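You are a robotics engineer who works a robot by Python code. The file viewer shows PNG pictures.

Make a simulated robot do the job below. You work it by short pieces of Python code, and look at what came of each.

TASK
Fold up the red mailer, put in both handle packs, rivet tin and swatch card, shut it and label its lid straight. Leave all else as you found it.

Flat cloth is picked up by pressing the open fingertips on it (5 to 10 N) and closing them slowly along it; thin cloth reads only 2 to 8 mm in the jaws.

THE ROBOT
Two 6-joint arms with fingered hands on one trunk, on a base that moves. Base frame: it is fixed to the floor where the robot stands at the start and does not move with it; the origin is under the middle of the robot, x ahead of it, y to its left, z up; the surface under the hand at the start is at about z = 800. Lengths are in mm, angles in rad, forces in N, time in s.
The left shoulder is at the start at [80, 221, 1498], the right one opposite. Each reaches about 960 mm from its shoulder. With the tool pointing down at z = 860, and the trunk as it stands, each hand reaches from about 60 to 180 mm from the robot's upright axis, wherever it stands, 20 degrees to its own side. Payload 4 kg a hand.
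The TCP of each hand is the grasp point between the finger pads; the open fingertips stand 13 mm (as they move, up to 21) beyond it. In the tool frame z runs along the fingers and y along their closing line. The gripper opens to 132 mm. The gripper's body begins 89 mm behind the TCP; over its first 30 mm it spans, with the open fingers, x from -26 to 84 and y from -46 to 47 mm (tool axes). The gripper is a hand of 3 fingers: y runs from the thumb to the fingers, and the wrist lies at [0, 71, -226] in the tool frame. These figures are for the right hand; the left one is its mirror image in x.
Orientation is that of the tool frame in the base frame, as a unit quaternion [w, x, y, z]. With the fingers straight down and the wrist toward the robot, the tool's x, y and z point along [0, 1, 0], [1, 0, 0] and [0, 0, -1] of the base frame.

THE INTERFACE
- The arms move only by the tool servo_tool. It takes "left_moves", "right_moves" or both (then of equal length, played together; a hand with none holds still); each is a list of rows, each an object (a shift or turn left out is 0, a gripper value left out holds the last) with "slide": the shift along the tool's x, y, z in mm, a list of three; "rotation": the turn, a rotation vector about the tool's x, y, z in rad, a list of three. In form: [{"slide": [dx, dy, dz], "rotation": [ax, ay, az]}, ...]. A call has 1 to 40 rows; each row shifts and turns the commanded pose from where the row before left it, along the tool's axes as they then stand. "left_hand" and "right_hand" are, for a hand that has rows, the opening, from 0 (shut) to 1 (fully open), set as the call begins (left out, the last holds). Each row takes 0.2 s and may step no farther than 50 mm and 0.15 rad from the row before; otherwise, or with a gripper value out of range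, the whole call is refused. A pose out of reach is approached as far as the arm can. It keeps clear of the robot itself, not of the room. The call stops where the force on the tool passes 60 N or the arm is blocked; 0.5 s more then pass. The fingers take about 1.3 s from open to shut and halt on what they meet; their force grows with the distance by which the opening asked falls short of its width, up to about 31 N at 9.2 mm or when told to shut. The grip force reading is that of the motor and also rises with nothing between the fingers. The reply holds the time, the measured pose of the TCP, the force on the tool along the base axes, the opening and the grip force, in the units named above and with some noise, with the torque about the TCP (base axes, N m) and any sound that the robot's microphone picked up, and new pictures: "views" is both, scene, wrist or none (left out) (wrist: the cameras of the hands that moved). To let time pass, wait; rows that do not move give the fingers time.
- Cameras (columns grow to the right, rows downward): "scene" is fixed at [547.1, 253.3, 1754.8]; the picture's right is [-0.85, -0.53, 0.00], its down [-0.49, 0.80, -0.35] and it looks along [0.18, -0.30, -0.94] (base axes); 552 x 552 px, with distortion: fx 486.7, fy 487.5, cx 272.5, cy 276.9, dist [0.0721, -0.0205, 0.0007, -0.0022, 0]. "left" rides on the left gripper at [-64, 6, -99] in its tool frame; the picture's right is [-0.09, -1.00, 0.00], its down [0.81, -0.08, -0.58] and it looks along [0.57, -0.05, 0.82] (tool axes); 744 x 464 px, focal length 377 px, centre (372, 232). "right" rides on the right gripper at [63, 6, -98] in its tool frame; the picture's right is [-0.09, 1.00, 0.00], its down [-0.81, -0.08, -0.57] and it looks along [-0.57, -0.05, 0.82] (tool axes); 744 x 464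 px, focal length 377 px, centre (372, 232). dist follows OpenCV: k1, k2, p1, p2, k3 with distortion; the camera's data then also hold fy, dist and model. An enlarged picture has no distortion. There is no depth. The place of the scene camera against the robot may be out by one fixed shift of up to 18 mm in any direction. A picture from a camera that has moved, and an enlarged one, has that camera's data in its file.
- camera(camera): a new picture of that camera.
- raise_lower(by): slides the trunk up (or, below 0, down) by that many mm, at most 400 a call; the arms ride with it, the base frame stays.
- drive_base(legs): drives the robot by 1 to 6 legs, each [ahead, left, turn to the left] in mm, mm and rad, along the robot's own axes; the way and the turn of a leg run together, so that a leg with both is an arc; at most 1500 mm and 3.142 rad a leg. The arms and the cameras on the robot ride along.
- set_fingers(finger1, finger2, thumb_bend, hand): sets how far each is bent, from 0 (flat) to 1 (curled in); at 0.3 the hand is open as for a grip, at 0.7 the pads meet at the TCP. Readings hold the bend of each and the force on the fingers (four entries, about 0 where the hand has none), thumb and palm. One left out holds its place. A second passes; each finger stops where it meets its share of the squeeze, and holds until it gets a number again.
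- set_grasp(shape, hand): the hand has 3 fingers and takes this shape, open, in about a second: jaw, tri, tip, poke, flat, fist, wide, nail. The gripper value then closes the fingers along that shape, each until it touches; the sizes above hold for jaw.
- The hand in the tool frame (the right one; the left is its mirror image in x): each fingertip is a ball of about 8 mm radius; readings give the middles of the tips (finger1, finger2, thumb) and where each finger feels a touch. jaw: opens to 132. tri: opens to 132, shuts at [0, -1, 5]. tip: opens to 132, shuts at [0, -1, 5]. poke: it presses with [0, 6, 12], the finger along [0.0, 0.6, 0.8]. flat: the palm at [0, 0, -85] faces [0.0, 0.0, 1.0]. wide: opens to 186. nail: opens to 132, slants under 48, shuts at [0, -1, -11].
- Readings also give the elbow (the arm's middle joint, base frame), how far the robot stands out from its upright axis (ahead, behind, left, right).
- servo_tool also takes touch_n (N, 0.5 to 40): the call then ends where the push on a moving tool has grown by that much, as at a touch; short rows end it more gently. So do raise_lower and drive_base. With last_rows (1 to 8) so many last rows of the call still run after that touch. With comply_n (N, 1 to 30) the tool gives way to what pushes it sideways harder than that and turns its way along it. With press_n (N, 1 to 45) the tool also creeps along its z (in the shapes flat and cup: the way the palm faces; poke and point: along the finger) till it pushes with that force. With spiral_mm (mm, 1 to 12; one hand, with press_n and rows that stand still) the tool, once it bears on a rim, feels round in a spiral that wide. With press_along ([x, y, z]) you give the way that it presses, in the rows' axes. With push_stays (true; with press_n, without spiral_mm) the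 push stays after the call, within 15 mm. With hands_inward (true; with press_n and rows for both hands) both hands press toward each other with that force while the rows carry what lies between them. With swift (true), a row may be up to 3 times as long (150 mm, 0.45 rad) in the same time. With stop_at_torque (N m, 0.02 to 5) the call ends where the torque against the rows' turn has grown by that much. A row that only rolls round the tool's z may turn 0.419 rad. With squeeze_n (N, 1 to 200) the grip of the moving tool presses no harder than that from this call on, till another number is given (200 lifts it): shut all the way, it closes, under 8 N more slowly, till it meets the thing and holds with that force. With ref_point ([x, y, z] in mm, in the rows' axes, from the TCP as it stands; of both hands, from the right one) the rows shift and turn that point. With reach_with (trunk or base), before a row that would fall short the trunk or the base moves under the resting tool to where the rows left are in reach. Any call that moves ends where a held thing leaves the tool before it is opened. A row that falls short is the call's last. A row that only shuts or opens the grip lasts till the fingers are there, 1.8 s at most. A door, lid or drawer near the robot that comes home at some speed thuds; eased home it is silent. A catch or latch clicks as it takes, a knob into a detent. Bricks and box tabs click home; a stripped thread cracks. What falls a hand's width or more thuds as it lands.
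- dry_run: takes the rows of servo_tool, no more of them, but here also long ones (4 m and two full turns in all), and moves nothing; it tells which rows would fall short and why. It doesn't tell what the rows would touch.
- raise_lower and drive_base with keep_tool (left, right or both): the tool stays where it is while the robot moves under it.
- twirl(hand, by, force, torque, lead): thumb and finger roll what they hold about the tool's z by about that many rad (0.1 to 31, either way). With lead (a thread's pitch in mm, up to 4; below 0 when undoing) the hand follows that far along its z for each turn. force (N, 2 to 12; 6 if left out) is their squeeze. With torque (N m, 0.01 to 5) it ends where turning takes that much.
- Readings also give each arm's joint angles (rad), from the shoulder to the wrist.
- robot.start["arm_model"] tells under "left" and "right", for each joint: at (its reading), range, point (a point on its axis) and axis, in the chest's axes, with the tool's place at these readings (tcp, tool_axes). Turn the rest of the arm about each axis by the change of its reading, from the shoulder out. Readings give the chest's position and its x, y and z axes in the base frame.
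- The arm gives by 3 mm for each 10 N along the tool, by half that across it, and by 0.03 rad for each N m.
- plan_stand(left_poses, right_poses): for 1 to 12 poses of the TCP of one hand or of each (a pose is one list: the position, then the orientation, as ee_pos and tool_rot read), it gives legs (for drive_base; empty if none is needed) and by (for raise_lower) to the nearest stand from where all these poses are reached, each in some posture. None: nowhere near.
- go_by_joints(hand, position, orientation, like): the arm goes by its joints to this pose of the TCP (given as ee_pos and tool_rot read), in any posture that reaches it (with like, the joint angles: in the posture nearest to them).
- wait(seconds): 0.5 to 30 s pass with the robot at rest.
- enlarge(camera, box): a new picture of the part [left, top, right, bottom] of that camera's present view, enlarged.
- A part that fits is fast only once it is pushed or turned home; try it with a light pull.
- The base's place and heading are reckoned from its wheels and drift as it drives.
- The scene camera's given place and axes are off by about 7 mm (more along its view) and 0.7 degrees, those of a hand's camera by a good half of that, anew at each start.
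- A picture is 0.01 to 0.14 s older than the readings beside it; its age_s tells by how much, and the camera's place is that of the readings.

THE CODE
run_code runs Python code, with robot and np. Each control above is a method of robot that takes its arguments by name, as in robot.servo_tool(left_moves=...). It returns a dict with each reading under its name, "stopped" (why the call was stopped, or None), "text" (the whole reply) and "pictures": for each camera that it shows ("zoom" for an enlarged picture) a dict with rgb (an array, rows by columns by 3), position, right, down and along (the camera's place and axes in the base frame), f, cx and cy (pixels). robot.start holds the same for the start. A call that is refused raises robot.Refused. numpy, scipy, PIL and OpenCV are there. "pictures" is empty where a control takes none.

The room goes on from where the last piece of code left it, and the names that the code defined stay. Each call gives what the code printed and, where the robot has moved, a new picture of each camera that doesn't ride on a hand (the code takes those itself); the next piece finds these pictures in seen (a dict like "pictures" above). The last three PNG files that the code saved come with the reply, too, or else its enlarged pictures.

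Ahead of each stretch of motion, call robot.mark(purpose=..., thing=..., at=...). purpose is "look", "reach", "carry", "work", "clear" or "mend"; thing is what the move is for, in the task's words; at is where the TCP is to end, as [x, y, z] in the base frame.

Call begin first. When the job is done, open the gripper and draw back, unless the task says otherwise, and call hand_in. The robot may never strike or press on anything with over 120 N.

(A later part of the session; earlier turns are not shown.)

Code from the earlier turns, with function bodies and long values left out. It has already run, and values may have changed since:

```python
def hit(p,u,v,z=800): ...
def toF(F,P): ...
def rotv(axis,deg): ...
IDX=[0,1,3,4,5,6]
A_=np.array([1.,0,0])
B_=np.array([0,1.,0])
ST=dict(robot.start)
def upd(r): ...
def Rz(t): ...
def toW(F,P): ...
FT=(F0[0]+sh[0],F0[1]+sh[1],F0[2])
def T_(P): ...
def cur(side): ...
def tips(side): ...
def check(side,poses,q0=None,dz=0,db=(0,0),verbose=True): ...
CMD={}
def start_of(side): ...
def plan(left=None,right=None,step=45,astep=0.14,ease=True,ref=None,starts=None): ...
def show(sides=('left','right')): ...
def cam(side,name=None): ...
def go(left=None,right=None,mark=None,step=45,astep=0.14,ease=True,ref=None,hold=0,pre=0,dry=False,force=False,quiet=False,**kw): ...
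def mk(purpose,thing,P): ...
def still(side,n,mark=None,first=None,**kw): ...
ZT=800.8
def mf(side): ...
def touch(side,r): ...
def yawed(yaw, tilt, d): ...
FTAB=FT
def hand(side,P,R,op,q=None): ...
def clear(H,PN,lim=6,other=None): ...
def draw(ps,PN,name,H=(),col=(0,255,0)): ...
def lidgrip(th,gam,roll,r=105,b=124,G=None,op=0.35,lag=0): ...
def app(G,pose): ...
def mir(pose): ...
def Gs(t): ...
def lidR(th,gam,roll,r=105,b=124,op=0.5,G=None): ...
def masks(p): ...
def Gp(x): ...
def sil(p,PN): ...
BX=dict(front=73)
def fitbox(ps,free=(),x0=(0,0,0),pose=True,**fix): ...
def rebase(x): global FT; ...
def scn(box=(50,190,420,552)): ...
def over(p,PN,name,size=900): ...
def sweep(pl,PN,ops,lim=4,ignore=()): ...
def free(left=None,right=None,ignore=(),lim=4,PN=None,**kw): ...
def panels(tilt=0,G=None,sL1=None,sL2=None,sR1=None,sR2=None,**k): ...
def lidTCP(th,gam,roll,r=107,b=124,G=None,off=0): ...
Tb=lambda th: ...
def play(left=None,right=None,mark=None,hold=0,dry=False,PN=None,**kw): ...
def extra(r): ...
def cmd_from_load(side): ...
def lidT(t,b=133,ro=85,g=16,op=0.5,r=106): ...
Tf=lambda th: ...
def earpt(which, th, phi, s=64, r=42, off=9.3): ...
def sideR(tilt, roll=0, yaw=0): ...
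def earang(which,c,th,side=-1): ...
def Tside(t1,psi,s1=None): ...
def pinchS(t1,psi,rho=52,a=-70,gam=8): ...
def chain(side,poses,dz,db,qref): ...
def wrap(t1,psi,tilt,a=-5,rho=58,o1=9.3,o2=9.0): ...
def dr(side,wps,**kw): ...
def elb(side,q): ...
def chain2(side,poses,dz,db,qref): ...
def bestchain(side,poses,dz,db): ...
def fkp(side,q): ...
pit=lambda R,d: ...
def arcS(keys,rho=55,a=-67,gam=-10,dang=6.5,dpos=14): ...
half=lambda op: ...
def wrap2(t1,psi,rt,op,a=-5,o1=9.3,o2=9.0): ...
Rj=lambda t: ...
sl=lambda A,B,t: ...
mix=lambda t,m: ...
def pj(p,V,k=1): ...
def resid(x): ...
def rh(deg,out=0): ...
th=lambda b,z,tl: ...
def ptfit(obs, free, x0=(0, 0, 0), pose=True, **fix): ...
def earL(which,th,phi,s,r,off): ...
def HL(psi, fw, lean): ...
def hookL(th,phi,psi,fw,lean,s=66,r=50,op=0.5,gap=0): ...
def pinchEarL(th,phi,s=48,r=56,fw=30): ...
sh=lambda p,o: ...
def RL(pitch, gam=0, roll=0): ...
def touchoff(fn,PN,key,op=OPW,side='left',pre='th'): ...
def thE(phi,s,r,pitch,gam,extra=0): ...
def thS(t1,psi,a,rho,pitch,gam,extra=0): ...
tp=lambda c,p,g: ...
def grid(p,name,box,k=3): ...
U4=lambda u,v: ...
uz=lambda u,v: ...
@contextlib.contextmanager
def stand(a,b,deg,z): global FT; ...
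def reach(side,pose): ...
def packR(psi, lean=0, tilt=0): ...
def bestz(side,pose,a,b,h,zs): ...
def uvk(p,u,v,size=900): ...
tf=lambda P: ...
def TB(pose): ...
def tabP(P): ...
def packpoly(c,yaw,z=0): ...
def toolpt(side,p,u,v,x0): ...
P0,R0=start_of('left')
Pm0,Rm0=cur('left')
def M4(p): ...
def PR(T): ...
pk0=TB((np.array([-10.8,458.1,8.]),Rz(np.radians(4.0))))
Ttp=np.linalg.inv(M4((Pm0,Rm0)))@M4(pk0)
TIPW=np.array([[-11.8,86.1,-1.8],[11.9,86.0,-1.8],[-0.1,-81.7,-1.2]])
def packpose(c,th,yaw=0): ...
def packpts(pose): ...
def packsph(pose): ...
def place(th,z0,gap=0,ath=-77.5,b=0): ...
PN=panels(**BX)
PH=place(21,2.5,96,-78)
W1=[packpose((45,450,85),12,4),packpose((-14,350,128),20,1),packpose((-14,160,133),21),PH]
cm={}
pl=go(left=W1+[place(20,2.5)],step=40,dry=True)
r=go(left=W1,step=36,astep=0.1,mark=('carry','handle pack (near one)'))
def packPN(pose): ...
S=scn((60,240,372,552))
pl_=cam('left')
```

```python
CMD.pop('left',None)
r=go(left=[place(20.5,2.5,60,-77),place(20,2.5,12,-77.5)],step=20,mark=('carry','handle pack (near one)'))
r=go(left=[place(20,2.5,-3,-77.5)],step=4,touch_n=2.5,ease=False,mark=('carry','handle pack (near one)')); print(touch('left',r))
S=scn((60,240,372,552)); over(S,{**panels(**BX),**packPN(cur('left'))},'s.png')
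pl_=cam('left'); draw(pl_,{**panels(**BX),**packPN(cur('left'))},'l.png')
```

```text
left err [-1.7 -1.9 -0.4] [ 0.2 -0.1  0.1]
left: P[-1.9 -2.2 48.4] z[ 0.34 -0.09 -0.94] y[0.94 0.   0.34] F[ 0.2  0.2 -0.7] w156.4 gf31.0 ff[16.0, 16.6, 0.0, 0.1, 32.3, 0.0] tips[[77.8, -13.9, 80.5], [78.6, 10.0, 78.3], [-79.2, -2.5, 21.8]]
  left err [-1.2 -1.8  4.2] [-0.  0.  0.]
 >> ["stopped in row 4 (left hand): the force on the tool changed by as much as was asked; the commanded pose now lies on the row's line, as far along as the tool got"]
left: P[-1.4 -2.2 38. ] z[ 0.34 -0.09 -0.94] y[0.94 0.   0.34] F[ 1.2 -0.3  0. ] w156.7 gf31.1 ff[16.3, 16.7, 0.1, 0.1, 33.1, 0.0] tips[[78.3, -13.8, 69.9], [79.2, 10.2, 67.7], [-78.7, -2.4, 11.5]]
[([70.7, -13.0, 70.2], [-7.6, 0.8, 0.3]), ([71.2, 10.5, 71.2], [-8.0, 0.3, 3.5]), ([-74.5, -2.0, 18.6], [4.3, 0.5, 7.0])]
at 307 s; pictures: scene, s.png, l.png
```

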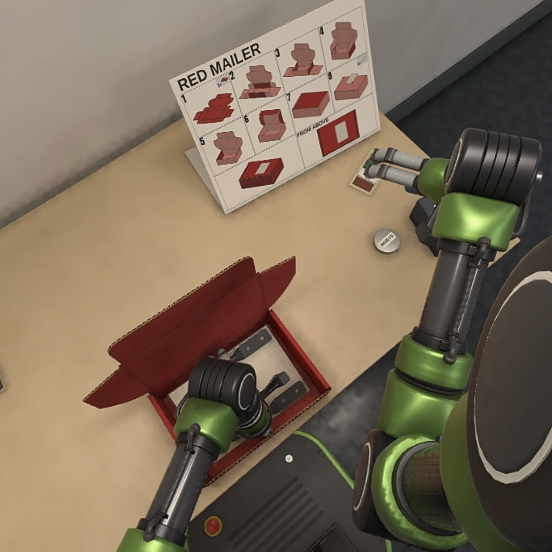

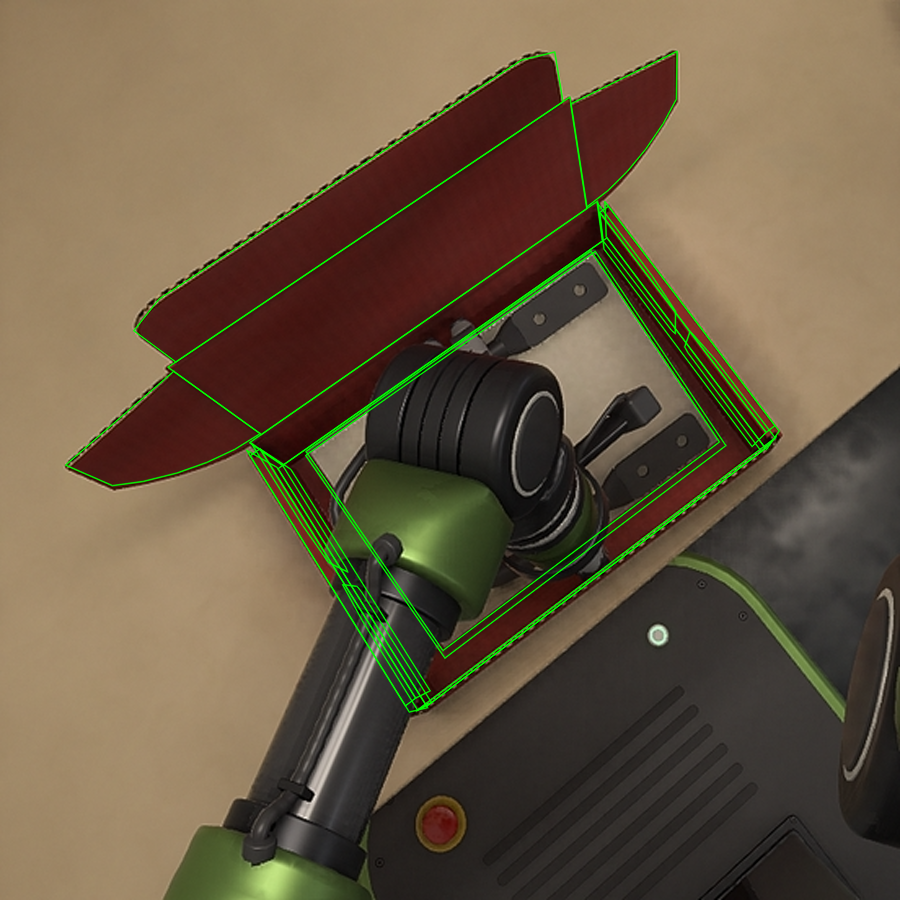

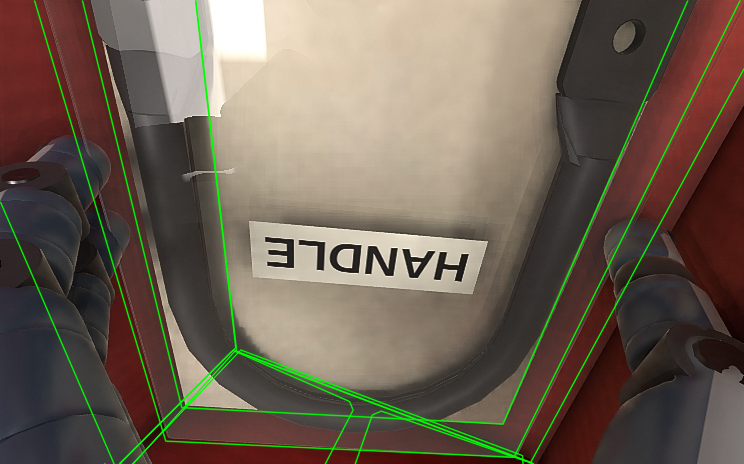

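```python
CMD.pop('left',None); P0,R0=cur('left')
r=still('left',3,mark=('clear','handle pack (near one)'),left_hand=0.862); print(r['left_fingertips'],touch('left',r))
S=scn((60,240,372,552)); over(S,{},'s.png')
pl_=cam('left'); draw(pl_,panels(**BX),'l.png')
```

```text
left: P[-1.3 -1.  39.3] z[ 0.34 -0.09 -0.94] y[0.94 0.   0.34] F[-0.1  0.4  0.4] w159.3 gf0.0 ff[0.0, 0.0, 0.0, 0.1, 0.1, 0.0] tips[[79.4, -12.1, 72.7], [79.8, 12.2, 71.1], [-81.4, -1.5, 12.4]]
[[-11.7, 87.3, -2.9], [12.7, 87.2, -3.4], [-0.3, -84.4, -1.9]] []
at 308 s; pictures: scene, s.png, l.png
```

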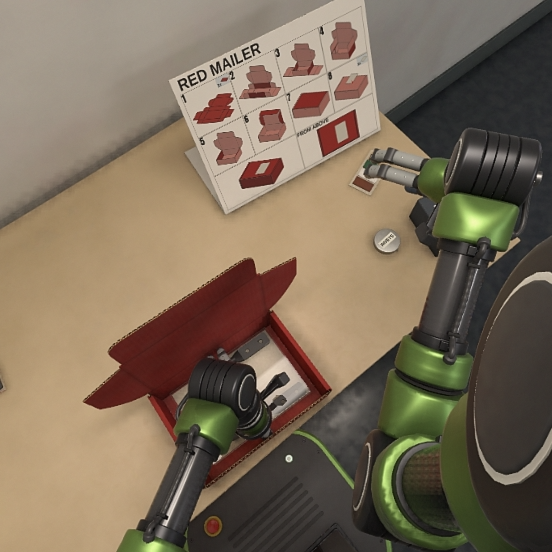

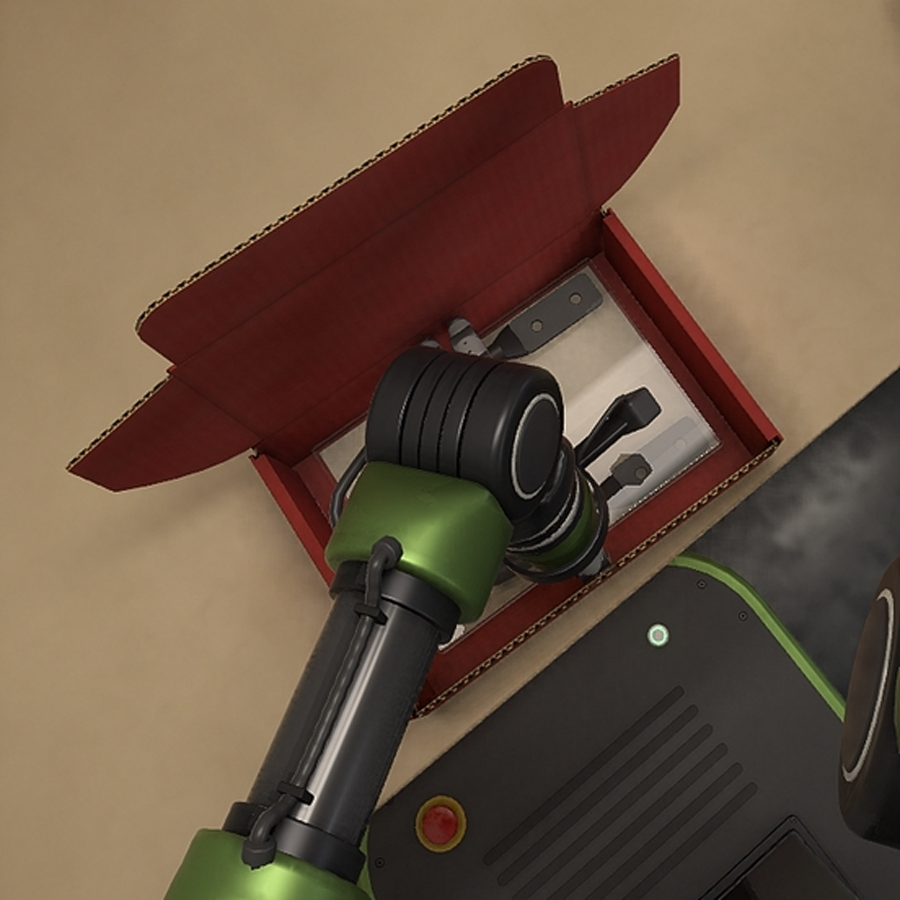

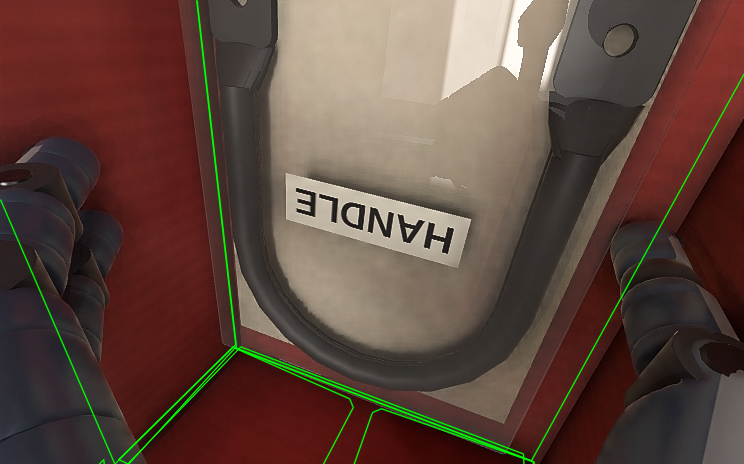

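```python
x_,y_,h_=ST['robot x, y, heading']; bt=toF(FTAB,(x_,y_,ZT)); hd=np.degrees(h_-FTAB[2]); print(bt.round(0))
PK2=(np.array([297.1,396.3,6.5]),packR(81.3,7))
for z in(1330,1360,1390,1420):
    with stand(bt[0],bt[1],hd,z): print(z,reach('left',PK2),reach('left',(PK2[0]+[0,0,60],PK2[1])))
def widesph(pose,h=86,zt=-2.5):
    P,R=pose; Q=[];r=[];n=[]
    for k,t in enumerate([(-12,h,zt),(12,h,zt),(0,-h,zt)]):
        t=np.array(t,float); b=np.array([t[0],33*np.sign(t[1]),-95])
        for u_ in np.linspace(0,1,10): Q.append(P+R@(t*(1-u_)+b*u_)); r.append(8.6+(min(u_,0.55)/0.55)*3.4); n.append('th' if k==2 else 'f')
    H=hand('left',P,R,1.0); keep=[i for i,s in enumerate(H[0]) if s in('body','neck','cam','wrist')]
    return n+[H[0][i] for i in keep],np.vstack([Q,H[1][keep]]),np.r_[r,H[2][keep]]
CMD.pop('left',None); P0,R0=cur('left')
DZ=200
OUT=[(P0+np.array([0.5,0,50]),R0),(P0+np.array([-4,6,100]),R0)]
T2=[(np.array([-35,150,175.]),packR(12,6,30)),TB((np.array([-90,345,215.]),yawed(45,35,A_))),TB((np.array([130,400,255.]),yawed(75,20,A_))),TB((PK2[0]+[-3,0,DZ+58],packR(81.3,9)))]
PNs=panels(G=Gp((-4.5,0,0)),**BX)
pl=plan(left=OUT+T2); cm={}
for i,p in enumerate(pl['left'][1]):
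    for k,v in clear(widesph(p),PNs,16).items():
        if v<cm.get(k,(99,))[0]: cm[k]=(v,i)
print(len(pl['left'][1]),cm); pl=go(left=OUT+T2,dry=True)
```

```text
[-413.  121.    0.]
1330 (0.36, 458, [0.2, 0.8, 0.7, 0.7, -1.6, 1.2]) (0.21, 453, [0.2, 0.8, 0.9, 0.7, -1.8, 1.3])
1360 (0.46, 469, [0.2, 0.8, 0.5, 0.7, -1.5, 1.1]) (0.28, 454, [0.2, 0.8, 0.8, 0.7, -1.7, 1.2])
1390 None (0.36, 458, [0.2, 0.8, 0.7, 0.7, -1.6, 1.2])
1420 None (0.46, 469, [0.2, 0.8, 0.5, 0.7, -1.5, 1.1])
21 {'th-front': (3.2, 0), 'f-back': (6.5, 0), 'f-lid': (1.0, 0)}
 left: n=21 ik err 0.2 margin 0.06 jump 0.33 q_end [ 0.21  0.72  0.    0.87  0.71 -1.71  1.21]
DRY ["left hand would fall short: row 11, 12 (row 11: the arm would meet the robot's body; short by 9.0 mm and 0.035 rad; another posture of the arm reaches the last pose; with reach_with the robot looks for a place from which the rows are in reach)"]
at 308 s; pictures: scene
```

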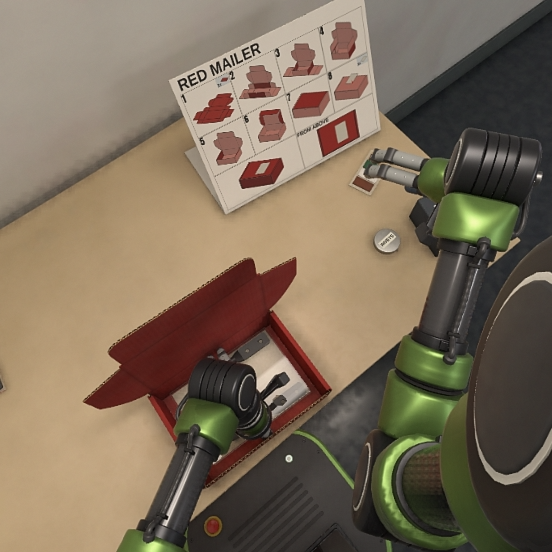

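```python
DZ=222
OUT=[(P0+np.array([0,0,50]),R0),(P0+np.array([-6,6,97]),R0)]
T2=[(np.array([-16,160,138.]),packR(4,5,21)),(np.array([0,345,140.]),packR(14,6,22)),TB((np.array([60,420,190.]),yawed(48,26,A_))),TB((np.array([200,408,255.]),yawed(74,17,A_))),TB((PK2[0]+[-4,0,DZ+58],packR(81.3,9)))]
pl=plan(left=OUT+T2); cm={}
for i,p in enumerate(pl['left'][1]):
    for k,v in clear(widesph(p),PNs,16).items():
        if v<cm.get(k,(99,))[0]: cm[k]=(v,i)
print(len(pl['left'][1]),cm); pl=go(left=OUT+T2,dry=True)
```

```text
22 {'th-front': (2.8, 0), 'f-back': (6.4, 0), 'f-lid': (1.4, 0)}
 left: n=22 ik err 0.1 margin 0.04 jump 0.22 q_end [ 0.22  0.71  0.    0.95  0.71 -1.77  1.25]
DRY ['every row is in reach']
at 308 s; pictures: scene
```

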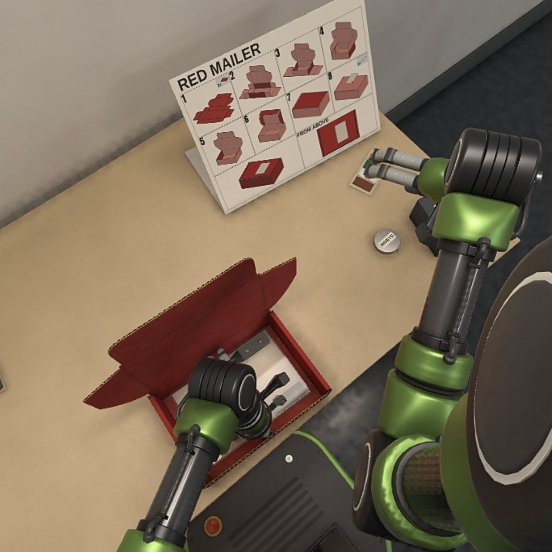

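```python
go(left=OUT,step=35,mark=('clear','handle pack (near one)'),quiet=True)
go(left=T2,left_hand=0.93,mark=('reach','handle pack (far one)'),quiet=True)
mk('reach','handle pack (far one)',cur('left')[0]-[0,0,DZ])
r=upd(robot.raise_lower(by=-DZ)); CMD.clear(); extra(r); print(tabP(cur('left')[0]),tabP(cur('right')[0]))
pl_=cam('left'); draw(pl_,{k:[T_(toW(FTAB,v)) for v in packpoly((297.1,396.3,0),81.3,z)] for k,z in(('b',0),('t',16))},'l.png')
S=scn((60,240,372,552)); x,PN=fitbox([S],x0=(-4.5,0,0)); over(S,PN,'s.png')
```

```text
[293.926 396.013  62.8  ] [ -46.179 -369.946   98.6  ]
fit [-7.    0.5  -0.45] {} 15707
at 317 s; pictures: scene, l.png, s.png
```

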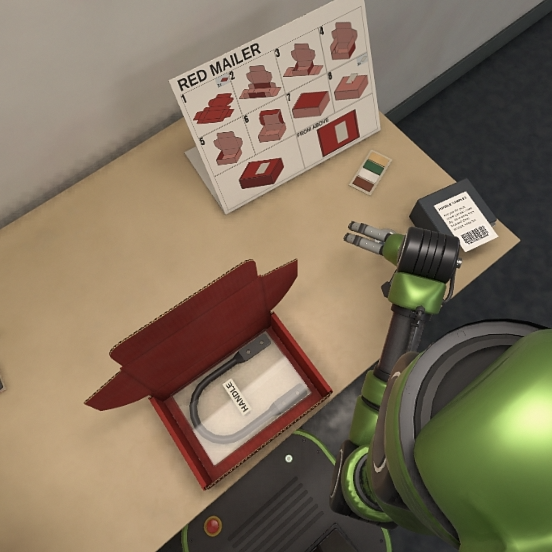

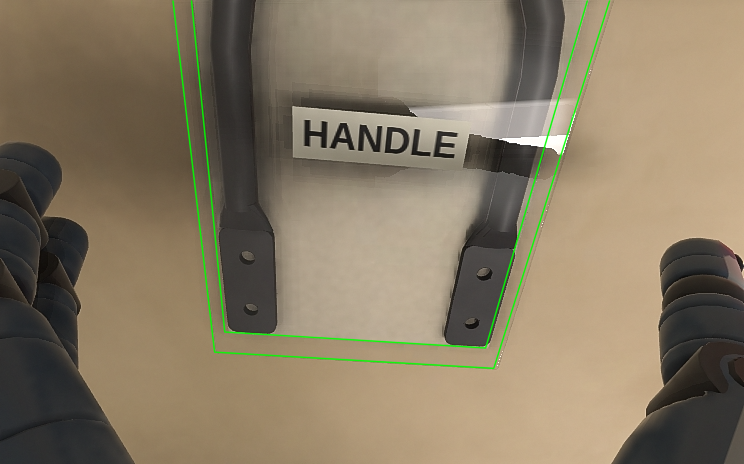

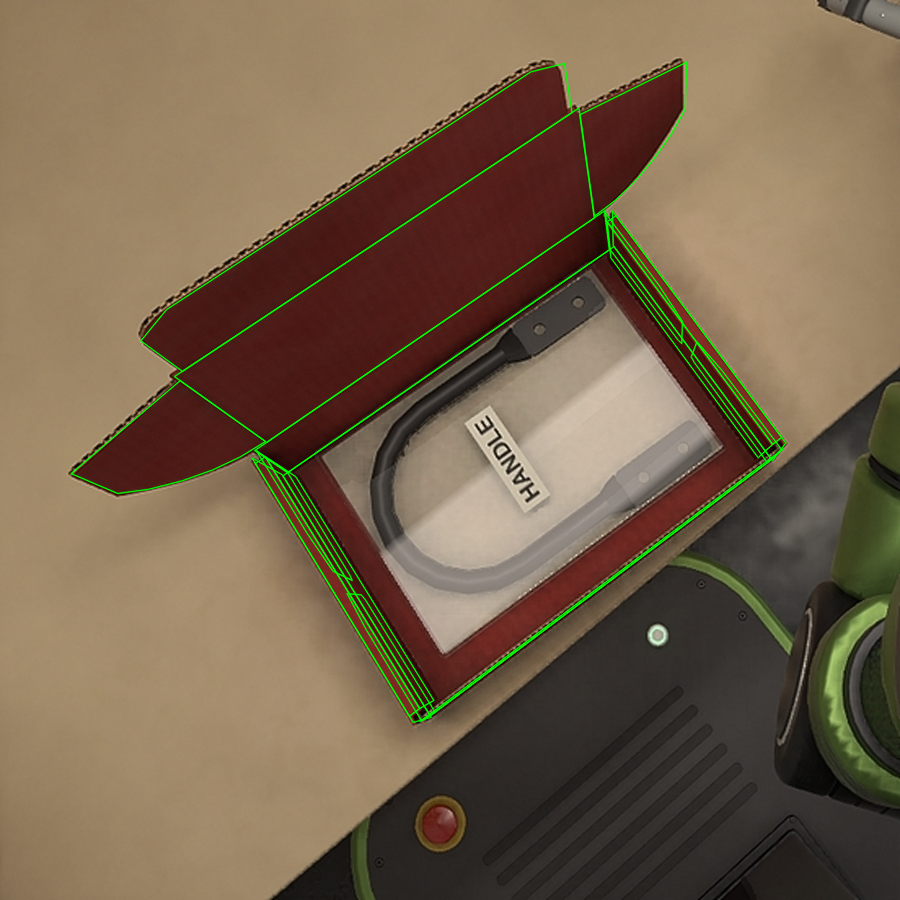

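```python
xb=x[:3].copy()
print([tf(hit(pl_,*c,ZT+2))[:2].tolist() for c in[(227,333),(485,346)]])
G2=TB((np.array([297.5,396.0,6.5]),packR(81.3,6)))
r=go(left=[G2],step=18,astep=0.06,mark=('reach','handle pack (far one)'),quiet=True); print([tabP(t).round(1).tolist() for t in tips('left')])
r=still('left',1,left_hand=0.0,squeeze_n=200); print(touch('left',r),r['left_fingertips'])
Pm0,Rm0=cur('left'); TIPW=np.array(r['left_fingertips']); pg=cam('left')
cc=[tabP(T_(hit(pg,*c,ZT+2))) for c in[(190,405),(505,420)]]
draw(pg,{k:[T_(toW(FTAB,v)) for v in packpoly((297.1,396.3,0),81.3,z)] for k,z in(('b',0),('t',16))},'a.png')
P0,R0=start_of('left')
r=go(left=[(P0+np.array([0,0,24.]),R0)],step=8,mark=('carry','handle pack (far one)')); print(touch('left',r))
pl_=cam('left','l.png')
```

```text
[[200.3, 486.4], [179.7, 338.1]]
[[319.9, 485.5, 15.0], [297.8, 491.1, 12.6], [279.1, 299.9, 15.0]]
left: P[392.5 416.1   6.1] z[ 0.1  -0.01 -0.99] y[ 0.11  0.99 -0.  ] F[-0.7 -0.5  3.8] w157.4 gf31.2 ff[16.8, 15.2, 0.0, 0.0, 32.1, 0.0] tips[[413.3, 498.8, 8.4], [389.8, 501.4, 5.6], [383.1, 331.7, 9.4]]
[([410.6, 491.5, 14.3], [-2.7, -7.2, 5.9]), ([387.3, 493.7, 14.5], [-2.5, -7.7, 8.9]), ([383.5, 339.6, 14.5], [0.4, 7.9, 5.1])] [[-12.1, 84.4, -1.1], [11.7, 84.5, -0.8], [0.1, -84.9, -3.3]]
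  left err [-0.7 -0.5 -0.5] [ 0.1 -0.  -0. ]
left: P[393.6 416.5  30. ] z[ 0.1  -0.01 -0.99] y[0.11 0.99 0.  ] F[ 0.   0.2 -1.2] w157.5 gf30.7 ff[17.3, 15.4, 0.0, 0.0, 31.1, 0.0] tips[[414.3, 499.2, 32.5], [390.8, 501.8, 29.7], [384.2, 332.1, 33.2]]
[([411.9, 492.4, 39.1], [-2.4, -6.8, 6.6]), ([389.0, 494.2, 38.4], [-1.8, -7.6, 8.7]), ([384.7, 340.7, 39.1], [0.5, 8.6, 5.9])]
at 322 s; pictures: scene, a.png, l.png
```

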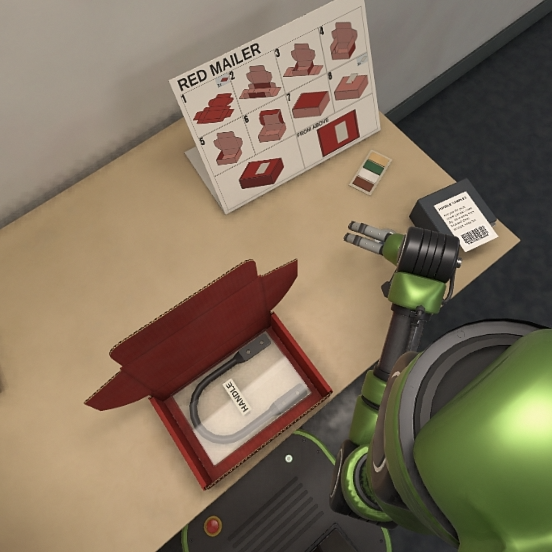

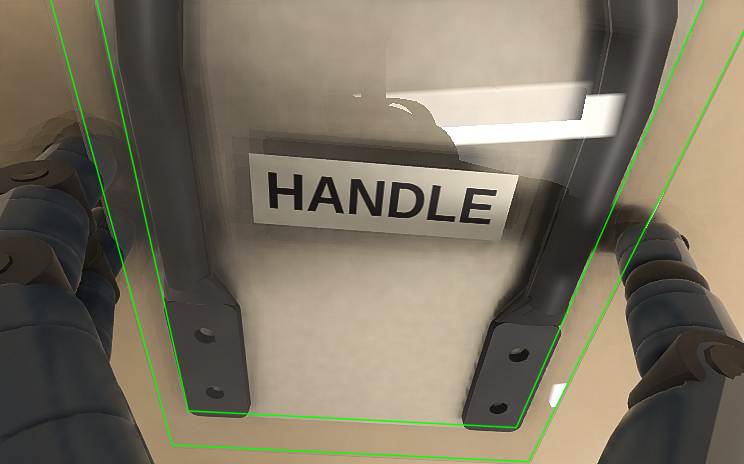

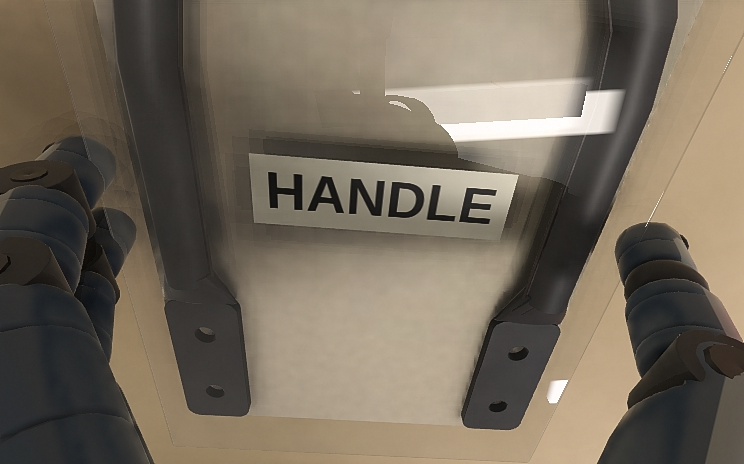

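```python
pk0=TB((np.array([297.6,396.6,8.]),Rz(np.radians(-8.3))@Rz(np.pi/2)))
Ttp=np.linalg.inv(M4((Pm0,Rm0)))@M4(pk0); print(Ttp.round(2))
rebase((-6,0.3,-0.3)); PN=panels(**BX)
mk('carry','handle pack (far one)',cur('left')[0]+[0,0,DZ])
r=upd(robot.raise_lower(by=DZ)); CMD.clear(); extra(r); show(['left'])
def place2(th,gap,ath=-76,b=0,z0=18.5):
    p=packpose((0,b,50),th); V=packpts(p); t=p[0]+p[1]@TIPW[2]
    return (p[0]+np.array([ath-t[0],0,z0+gap-V[:,2].min()]),p[1])
PH=place2(21,84,-78)
W2=[packpose((290,440,222),6,68),packpose((140,440,175),16,38),packpose((5,372,135),21,6),packpose((-12,160,134),21),PH]
pl=plan(left=W2,step=40); cm={}
for i,p in enumerate(pl['left'][1]):
    for k,v in clear(packsph(p),PN,14).items():
        if v<cm.get(k,(99,))[0]: cm[k]=(v,i)
print(len(pl['left'][1]),cm); pl=go(left=W2+[place2(21,0)],step=40,dry=True)
p=place2(21,0); print([(p[0]+p[1]@t).round(1).tolist() for t in TIPW],packpts(p).round(0)[:4].tolist(),clear(packsph(p),PN,10))
```

```text
[[ 0.01  0.99 -0.11 -1.84]
 [ 1.   -0.01 -0.    1.72]
 [-0.   -0.11 -0.99 -1.72]
 [ 0.    0.    0.    1.  ]]
box in table frame [-122.    -1.4] -3.0
left: P[397.3 417.2 250.1] z[ 0.1  -0.01 -0.99] y[0.1  0.99 0.  ] F[-0.6  0.4 -0.7] w157.3 gf31.1 ff[17.4, 15.2, 0.0, 0.0, 30.9, 0.0] tips[[417.6, 500.0, 252.7], [394.1, 502.4, 249.9], [388.4, 332.7, 253.1]]
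22 {'th-front': (13.7, 17), 'th-outerL': (12.2, 17), 'th-spineL': (12.9, 17), 'f-lid': (6.7, 21)}
 left: n=24 ik err 46.6 margin 0.00 jump 0.19 q_end [-1.    0.03  0.    1.31  0.32 -1.49  0.84]
DRY ['left hand would fall short: row 4, 5, 6, 7, 8, 9, 10, 20, 21, 22, 23, 24 (row 4: joint 5 at its end (1 is at the shoulder); short by 8.0 mm and 0.017 rad; another posture of the arm reaches the last pose; with reach_with the robot looks for a place from which the rows are in reach)']
[[82.3, -10.9, 83.4], [83.6, 12.7, 80.9], [-76.0, 2.8, 23.8]] [[80.0, 110.0, 73.0], [-63.0, 110.0, 18.0], [-63.0, -110.0, 18.0], [80.0, -110.0, 73.0]] {'th-front': 4.9, 'f-back': 0.7, 'f-lid': 0.8}
at 325 s; pictures: scene
```

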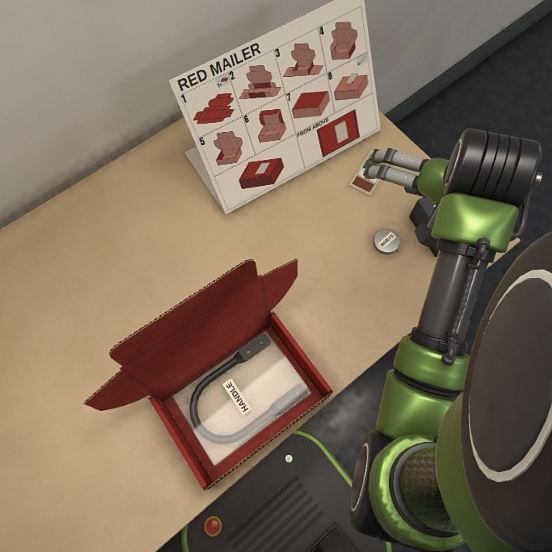

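```python
PH=place2(21,84,-79)
W2=[packpose((300,440,190),4,70),packpose((150,445,135),14,42),packpose((8,375,130),22,7),packpose((-12,160,134),22),PH]
pl=plan(left=W2,step=40); cm={}
for i,p in enumerate(pl['left'][1]):
    for k,v in clear(packsph(p),PN,14).items():
        if v<cm.get(k,(99,))[0]: cm[k]=(v,i)
print(len(pl['left'][1]),cm); pl=go(left=W2+[place2(21,0,-78.5)],step=40,dry=True)
w,mm,qs=check('left',pl['left'][1],verbose=False)
for i,q in enumerate(qs): print(i+1,pl['left'][1][i][0].round(0),q.round(2)[IDX],elb('left',q).round(0))
kz=900/S['rgb'].shape[1]; print([T_(hit(*uvk(S,*c),ZT+18.5)).round(1) for c in[(442,656),(724,447),(592,270),(321,456)]])
```

```text
22 {'pack-spineL': (13.2, 15), 'pack-innerL': (13.2, 15), 'th-front': (13.5, 18), 'th-outerL': (11.7, 17), 'th-spineL': (12.4, 17), 'f-lid': (7.7, 21)}
 left: n=25 ik err 0.1 margin 0.02 jump 0.19 q_end [-1.01  0.03  0.    1.32  0.32 -1.49  0.84]
DRY ['every row is in reach']
1 [381. 422. 238.] [ 0.21  0.73  0.78  0.66 -1.71  1.15] [ 348.  280. -252.]
2 [350. 431. 217.] [ 0.23  0.64  0.9   0.63 -1.78  1.07] [ 322.  280. -278.]
3 [317. 437. 198.] [ 0.25  0.54  1.01  0.59 -1.84  0.99] [ 294.  277. -300.]
4 [283. 440. 181.] [ 0.26  0.44  1.12  0.53 -1.89  0.89] [ 263.  272. -322.]
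5 [248. 442. 164.] [ 0.27  0.34  1.24  0.47 -1.93  0.76] [ 229.  265. -340.]
6 [213. 444. 149.] [ 0.29  0.24  1.34  0.4  -1.96  0.63] [ 195.  257. -355.]
7 [176. 445. 137.] [ 0.3   0.13  1.45  0.32 -1.97  0.48] [ 158.  247. -366.]
8 [140. 445. 132.] [ 0.32  0.03  1.56  0.23 -1.99  0.32] [ 121.  236. -373.]
9 [103. 439. 130.] [ 0.34 -0.08  1.67  0.17 -1.99  0.16] [  82.  224. -376.]
10 [ 67. 426. 129.] [ 0.34 -0.19  1.78  0.11 -1.97  0.01] [  43.  210. -375.]
11 [ 34. 407. 128.] [ 0.33 -0.3   1.86  0.06 -1.93 -0.12] [   5.  197. -369.]
12 [ 12. 387. 128.] [ 0.29 -0.38  1.93  0.03 -1.88 -0.21] [ -26.  192. -362.]
13 [  2. 356. 128.] [ 0.17 -0.44  1.96  0.04 -1.85 -0.18] [ -47.  200. -356.]
14 [ -4. 318. 128.] [-0.   -0.46  1.98  0.09 -1.83 -0.02] [ -58.  222. -353.]
15 [ -8. 280. 129.] [-0.19 -0.47  1.98  0.14 -1.81  0.14] [ -58.  247. -352.]
16 [-10. 242. 130.] [-0.37 -0.45  1.98  0.19 -1.79  0.31] [ -46.  268. -354.]
17 [-12. 203. 131.] [-0.53 -0.42  1.96  0.22 -1.78  0.46] [ -26.  281. -358.]
18 [-13. 165. 132.] [-0.67 -0.37  1.92  0.25 -1.77  0.58] [  -1.  283. -364.]
19 [-12. 127. 132.] [-0.79 -0.3   1.87  0.28 -1.76  0.7 ] [  24.  273. -370.]
20 [ -9.  88. 133.] [-0.87 -0.22  1.81  0.29 -1.76  0.79] [  47.  256. -374.]
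21 [ -5.  50. 134.] [-0.94 -0.14  1.74  0.31 -1.75  0.86] [  68.  232. -376.]
22 [ -0.  12. 135.] [-1.   -0.05  1.65  0.32 -1.73  0.91] [  87.  204. -376.]
23 [  2.   2. 107.] [-1.01 -0.01  1.53  0.32 -1.65  0.9 ] [  94.  193. -375.]
24 [ 2.  2. 68.] [-1.01  0.01  1.39  0.32 -1.54  0.86] [  98.  185. -374.]
25 [ 2.  2. 51.] [-1.01  0.03  1.32  0.32 -1.49  0.84] [ 101.  180. -373.]
[array([-67.3, 108.5,  18.5]), array([ -68. , -111.4,   18.5]), array([  79.4, -110.3,   18.5]), array([ 81.2, 105.9,  18.5])]
at 325 s; pictures: scene
```

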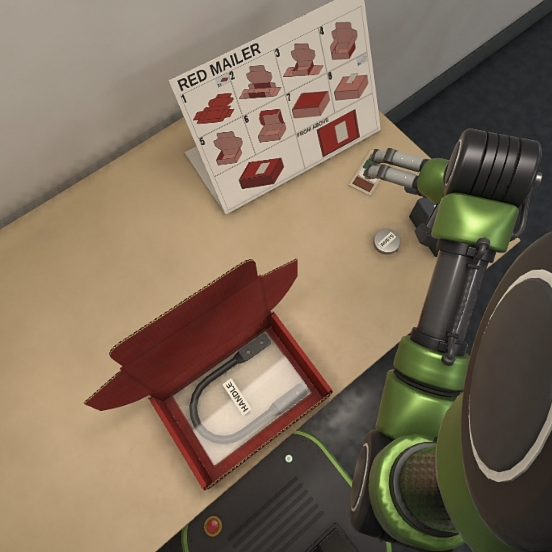

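```python
r=go(left=W2,step=38,astep=0.1,mark=('carry','handle pack (far one)')); print(touch('left',r))
S=scn((60,240,372,552)); over(S,{**panels(**BX),**packPN(cur('left'))},'s.png')
pl_=cam('left'); draw(pl_,{**panels(**BX),**packPN(cur('left'))},'l.png')
```

```text
left err [0.5 1.5 2. ] [-0.   0.   0.2]
left: P[  2.    3.2 137.1] z[ 0.36 -0.1  -0.93] y[ 0.93 -0.    0.36] F[-0.3  0.6 -0.4] w157.4 gf31.1 ff[17.8, 14.3, 0.0, 0.0, 30.5, 0.1] tips[[77.7, -9.8, 168.2], [79.5, 14.9, 165.8], [-79.3, 3.7, 109.4]]
[([71.5, -7.3, 172.3], [-6.2, 2.5, 4.1]), ([70.1, 16.4, 172.3], [-9.3, 1.5, 6.5]), ([-73.4, 4.5, 117.2], [5.9, 0.8, 7.8])]
at 332 s; pictures: scene, s.png, l.png
```

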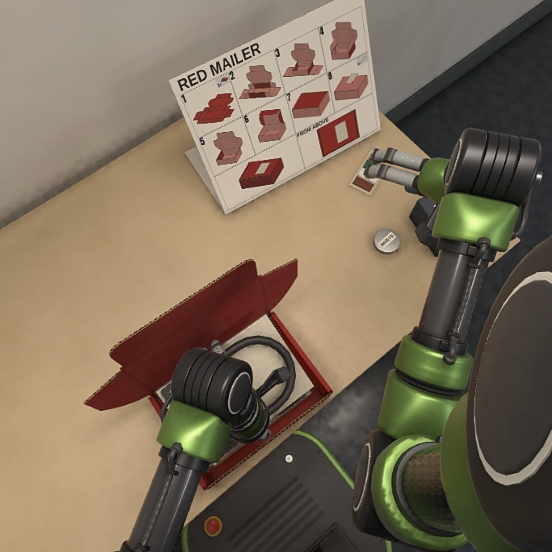

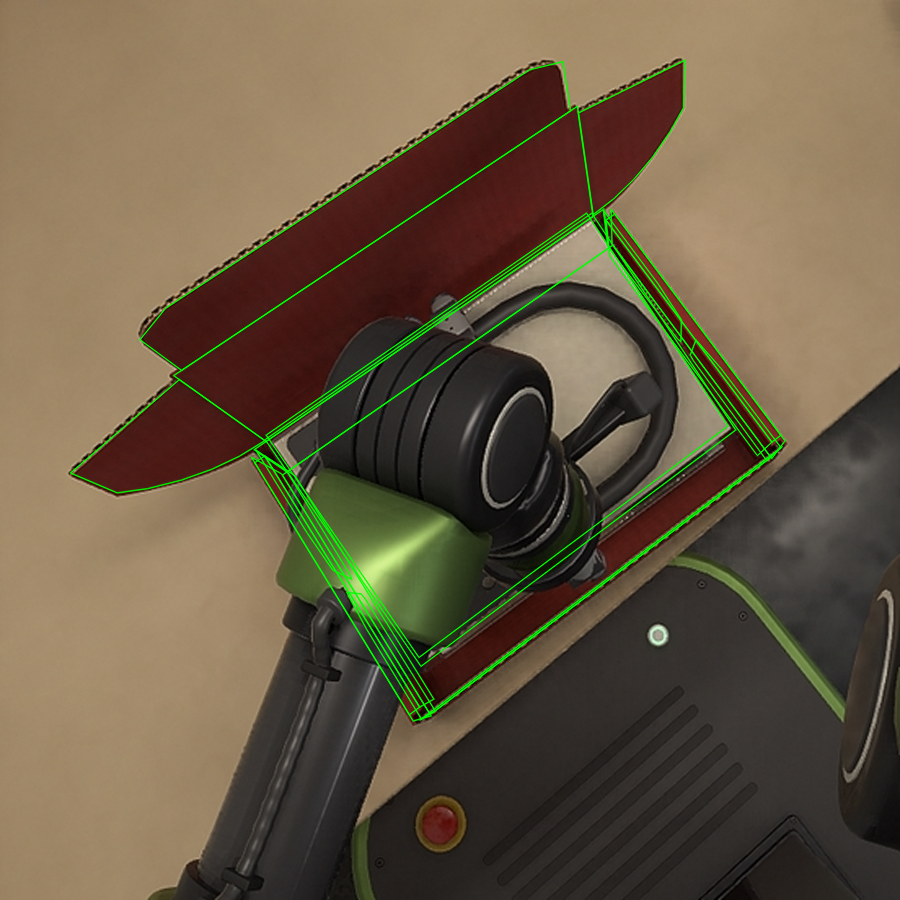

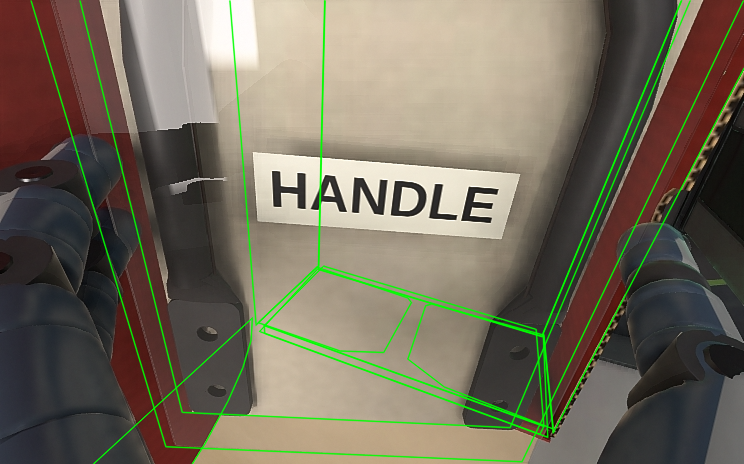

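```python
r=go(left=[place2(21,50,-78),place2(21,10,-77.8)],step=20,mark=('carry','handle pack (far one)'),quiet=True)
r=go(left=[place2(21,-4,-77.8)],step=4,touch_n=2.0,ease=False,mark=('carry','handle pack (far one)')); print(touch('left',r),packpts(cur('left')).round(0)[:4].tolist())
```

```text
left err [-0.6  0.5  7.8] [-0.  0.  0.]
 >> ["stopped in row 4 (left hand): the force on the tool changed by as much as was asked; the commanded pose now lies on the row's line, as far along as the tool got"]
left: P[ 2.1  2.2 54.9] z[ 0.35 -0.1  -0.93] y[ 0.93 -0.01  0.36] F[ 0.3 -0.8  0.3] w157.5 gf30.9 ff[17.7, 13.5, 0.0, 0.0, 29.4, 0.0] tips[[77.8, -11.1, 86.0], [79.6, 13.7, 83.6], [-78.6, 3.1, 27.9]]
[([71.0, -9.2, 90.2], [-6.7, 1.9, 4.2]), ([70.2, 14.4, 88.9], [-9.4, 0.7, 5.3]), ([-72.5, 3.2, 35.0], [6.1, 0.0, 7.2])] [[77.0, 111.0, 77.0], [-66.0, 111.0, 22.0], [-66.0, -110.0, 22.0], [78.0, -110.0, 77.0]]
at 334 s; pictures: scene
```

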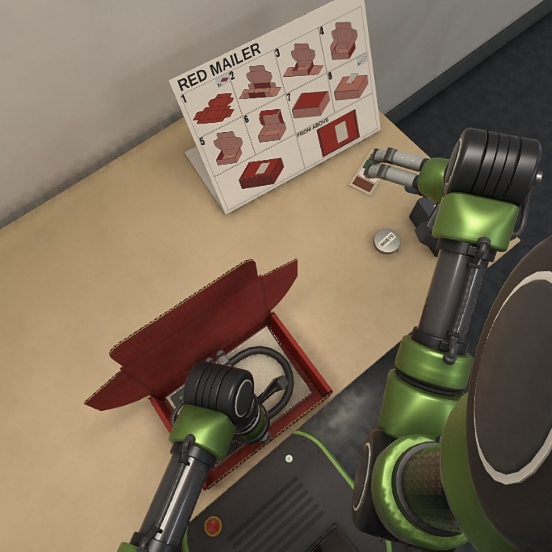

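```python
CMD.pop('left',None)
r=still('left',3,mark=('clear','handle pack (far one)'),left_hand=0.868); print(r['left_fingertips'],touch('left',r))
S=scn((60,240,372,552)); over(S,{},'s.png')
pl_=cam('left'); draw(pl_,panels(**BX),'l.png')
```

```text
left: P[ 3.4  2.5 54.3] z[ 0.36 -0.1  -0.93] y[ 0.93 -0.    0.36] F[-0.5 -0.3 -0.3] w162.2 gf0.0 ff[0.0, 0.1, 0.1, 0.0, 0.2, 0.1] tips[[81.6, -9.7, 87.4], [82.0, 14.7, 85.3], [-79.7, 3.3, 26.5]]
[[-12.1, 84.9, -1.7], [12.4, 84.4, -2.2], [0.0, -87.6, -3.8]] []
at 335 s; pictures: scene, s.png, l.png
```

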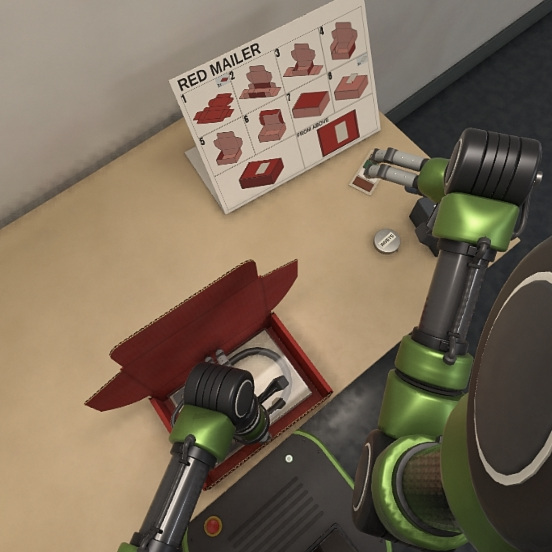

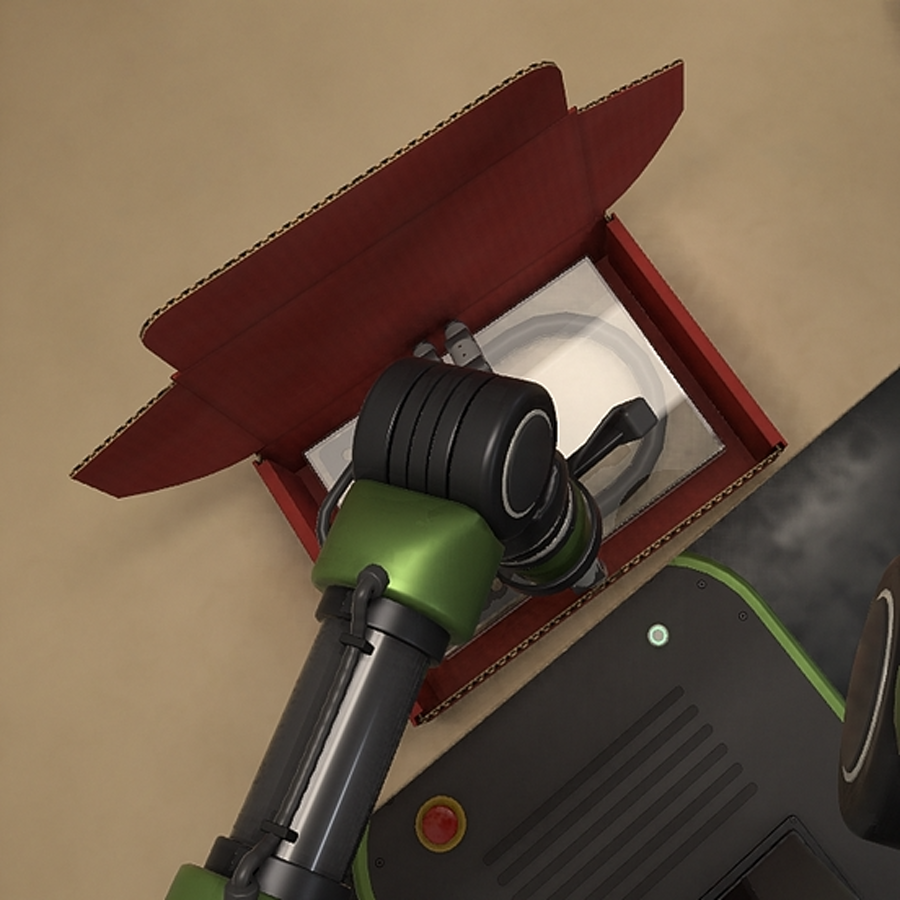

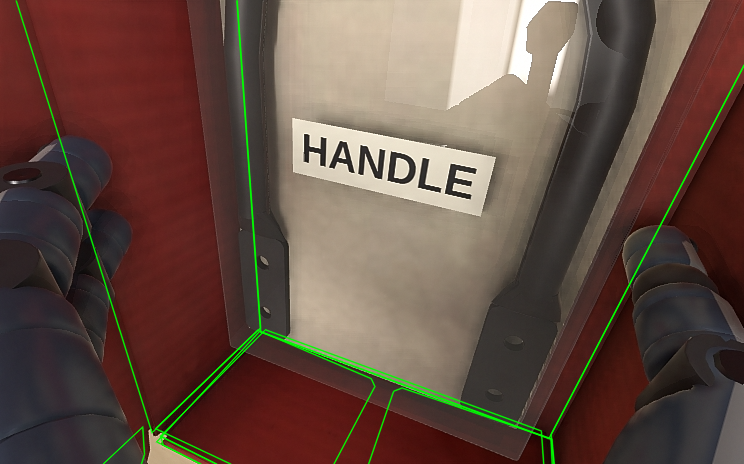

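```python
TIN=np.array([-52.,-442,0]); CARD=np.array([98.7,-538.5,0])
bx=tabP(np.zeros(3)); byaw=np.degrees(FT[2]-FTAB[2])
def BT(P,R): return (tabP(P),Rz(FT[2]-FTAB[2])@R)
x_,y_,h_=ST['robot x, y, heading']; bt=toF(FTAB,(x_,y_,ZT)); hd=np.degrees(h_-FTAB[2])
with stand(bt[0],bt[1],hd,1570):
    for psi in(50,70,90,110):
        print(psi,reach('right',(TIN+[0,0,13],yawed(psi,0,A_))),reach('right',(np.array([bx[0],40,47.]),yawed(psi,0,A_))))
for st in[(-400,-230,0),(-400,-300,0),(-385,-260,10),(-400,-300,20),(-400,-380,0),(-400,-360,15)]:
    print(st,bestz('right',(CARD+[0,0,10],yawed(20.2,0,A_)),*st,(1440,1500,1540,1570)),bestz('right',(np.array([bx[0],-55,45.]),yawed(87,0,A_)),*st,(1440,1500,1540,1570)))
```

```text
50 (0.7, 369, [0.7, 0.3, 0.8, -0.8, -1.2, -1.3]) (0.0, 232, [-0.6, -0.1, 1.4, -0.2, -2.0, -0.3])
70 (0.61, 340, [0.7, 0.2, 0.9, -0.8, -1.0, -1.6]) (0.07, 235, [-0.7, -0.1, 1.4, -0.3, -1.9, -0.5])
90 (0.54, 318, [0.8, 0.1, 1.0, -0.7, -0.8, -1.9]) (0.19, 242, [-0.8, -0.2, 1.5, -0.5, -1.8, -0.8])
110 (0.49, 304, [0.8, 0.1, 1.1, -0.5, -0.6, -2.4]) (0.18, 254, [-0.8, -0.2, 1.5, -0.6, -1.7, -1.0])
(-400, -230, 0) [(0.1, 1500, 348), (0.28, 1540, 373)] [(0.12, 1540, 160), (0.29, 1570, 168)]
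(-400, -300, 0) [(0.05, 1500, 328), (0.23, 1540, 350)] [(0.19, 1500, 179)]
(-385, -260, 10) [(0.01, 1500, 312), (0.15, 1540, 327), (0.28, 1570, 345)] [(0.08, 1540, 172), (0.24, 1570, 179)]
(-400, -300, 20) [(0.12, 1540, 316), (0.23, 1570, 332)] [(0.11, 1540, 201), (0.31, 1570, 217)]
(-400, -380, 0) [(0.04, 1500, 315), (0.24, 1540, 339)] []
(-400, -360, 15) [(0.1, 1540, 314), (0.23, 1570, 331)] []
at 335 s; pictures: none, as the robot has not moved
```

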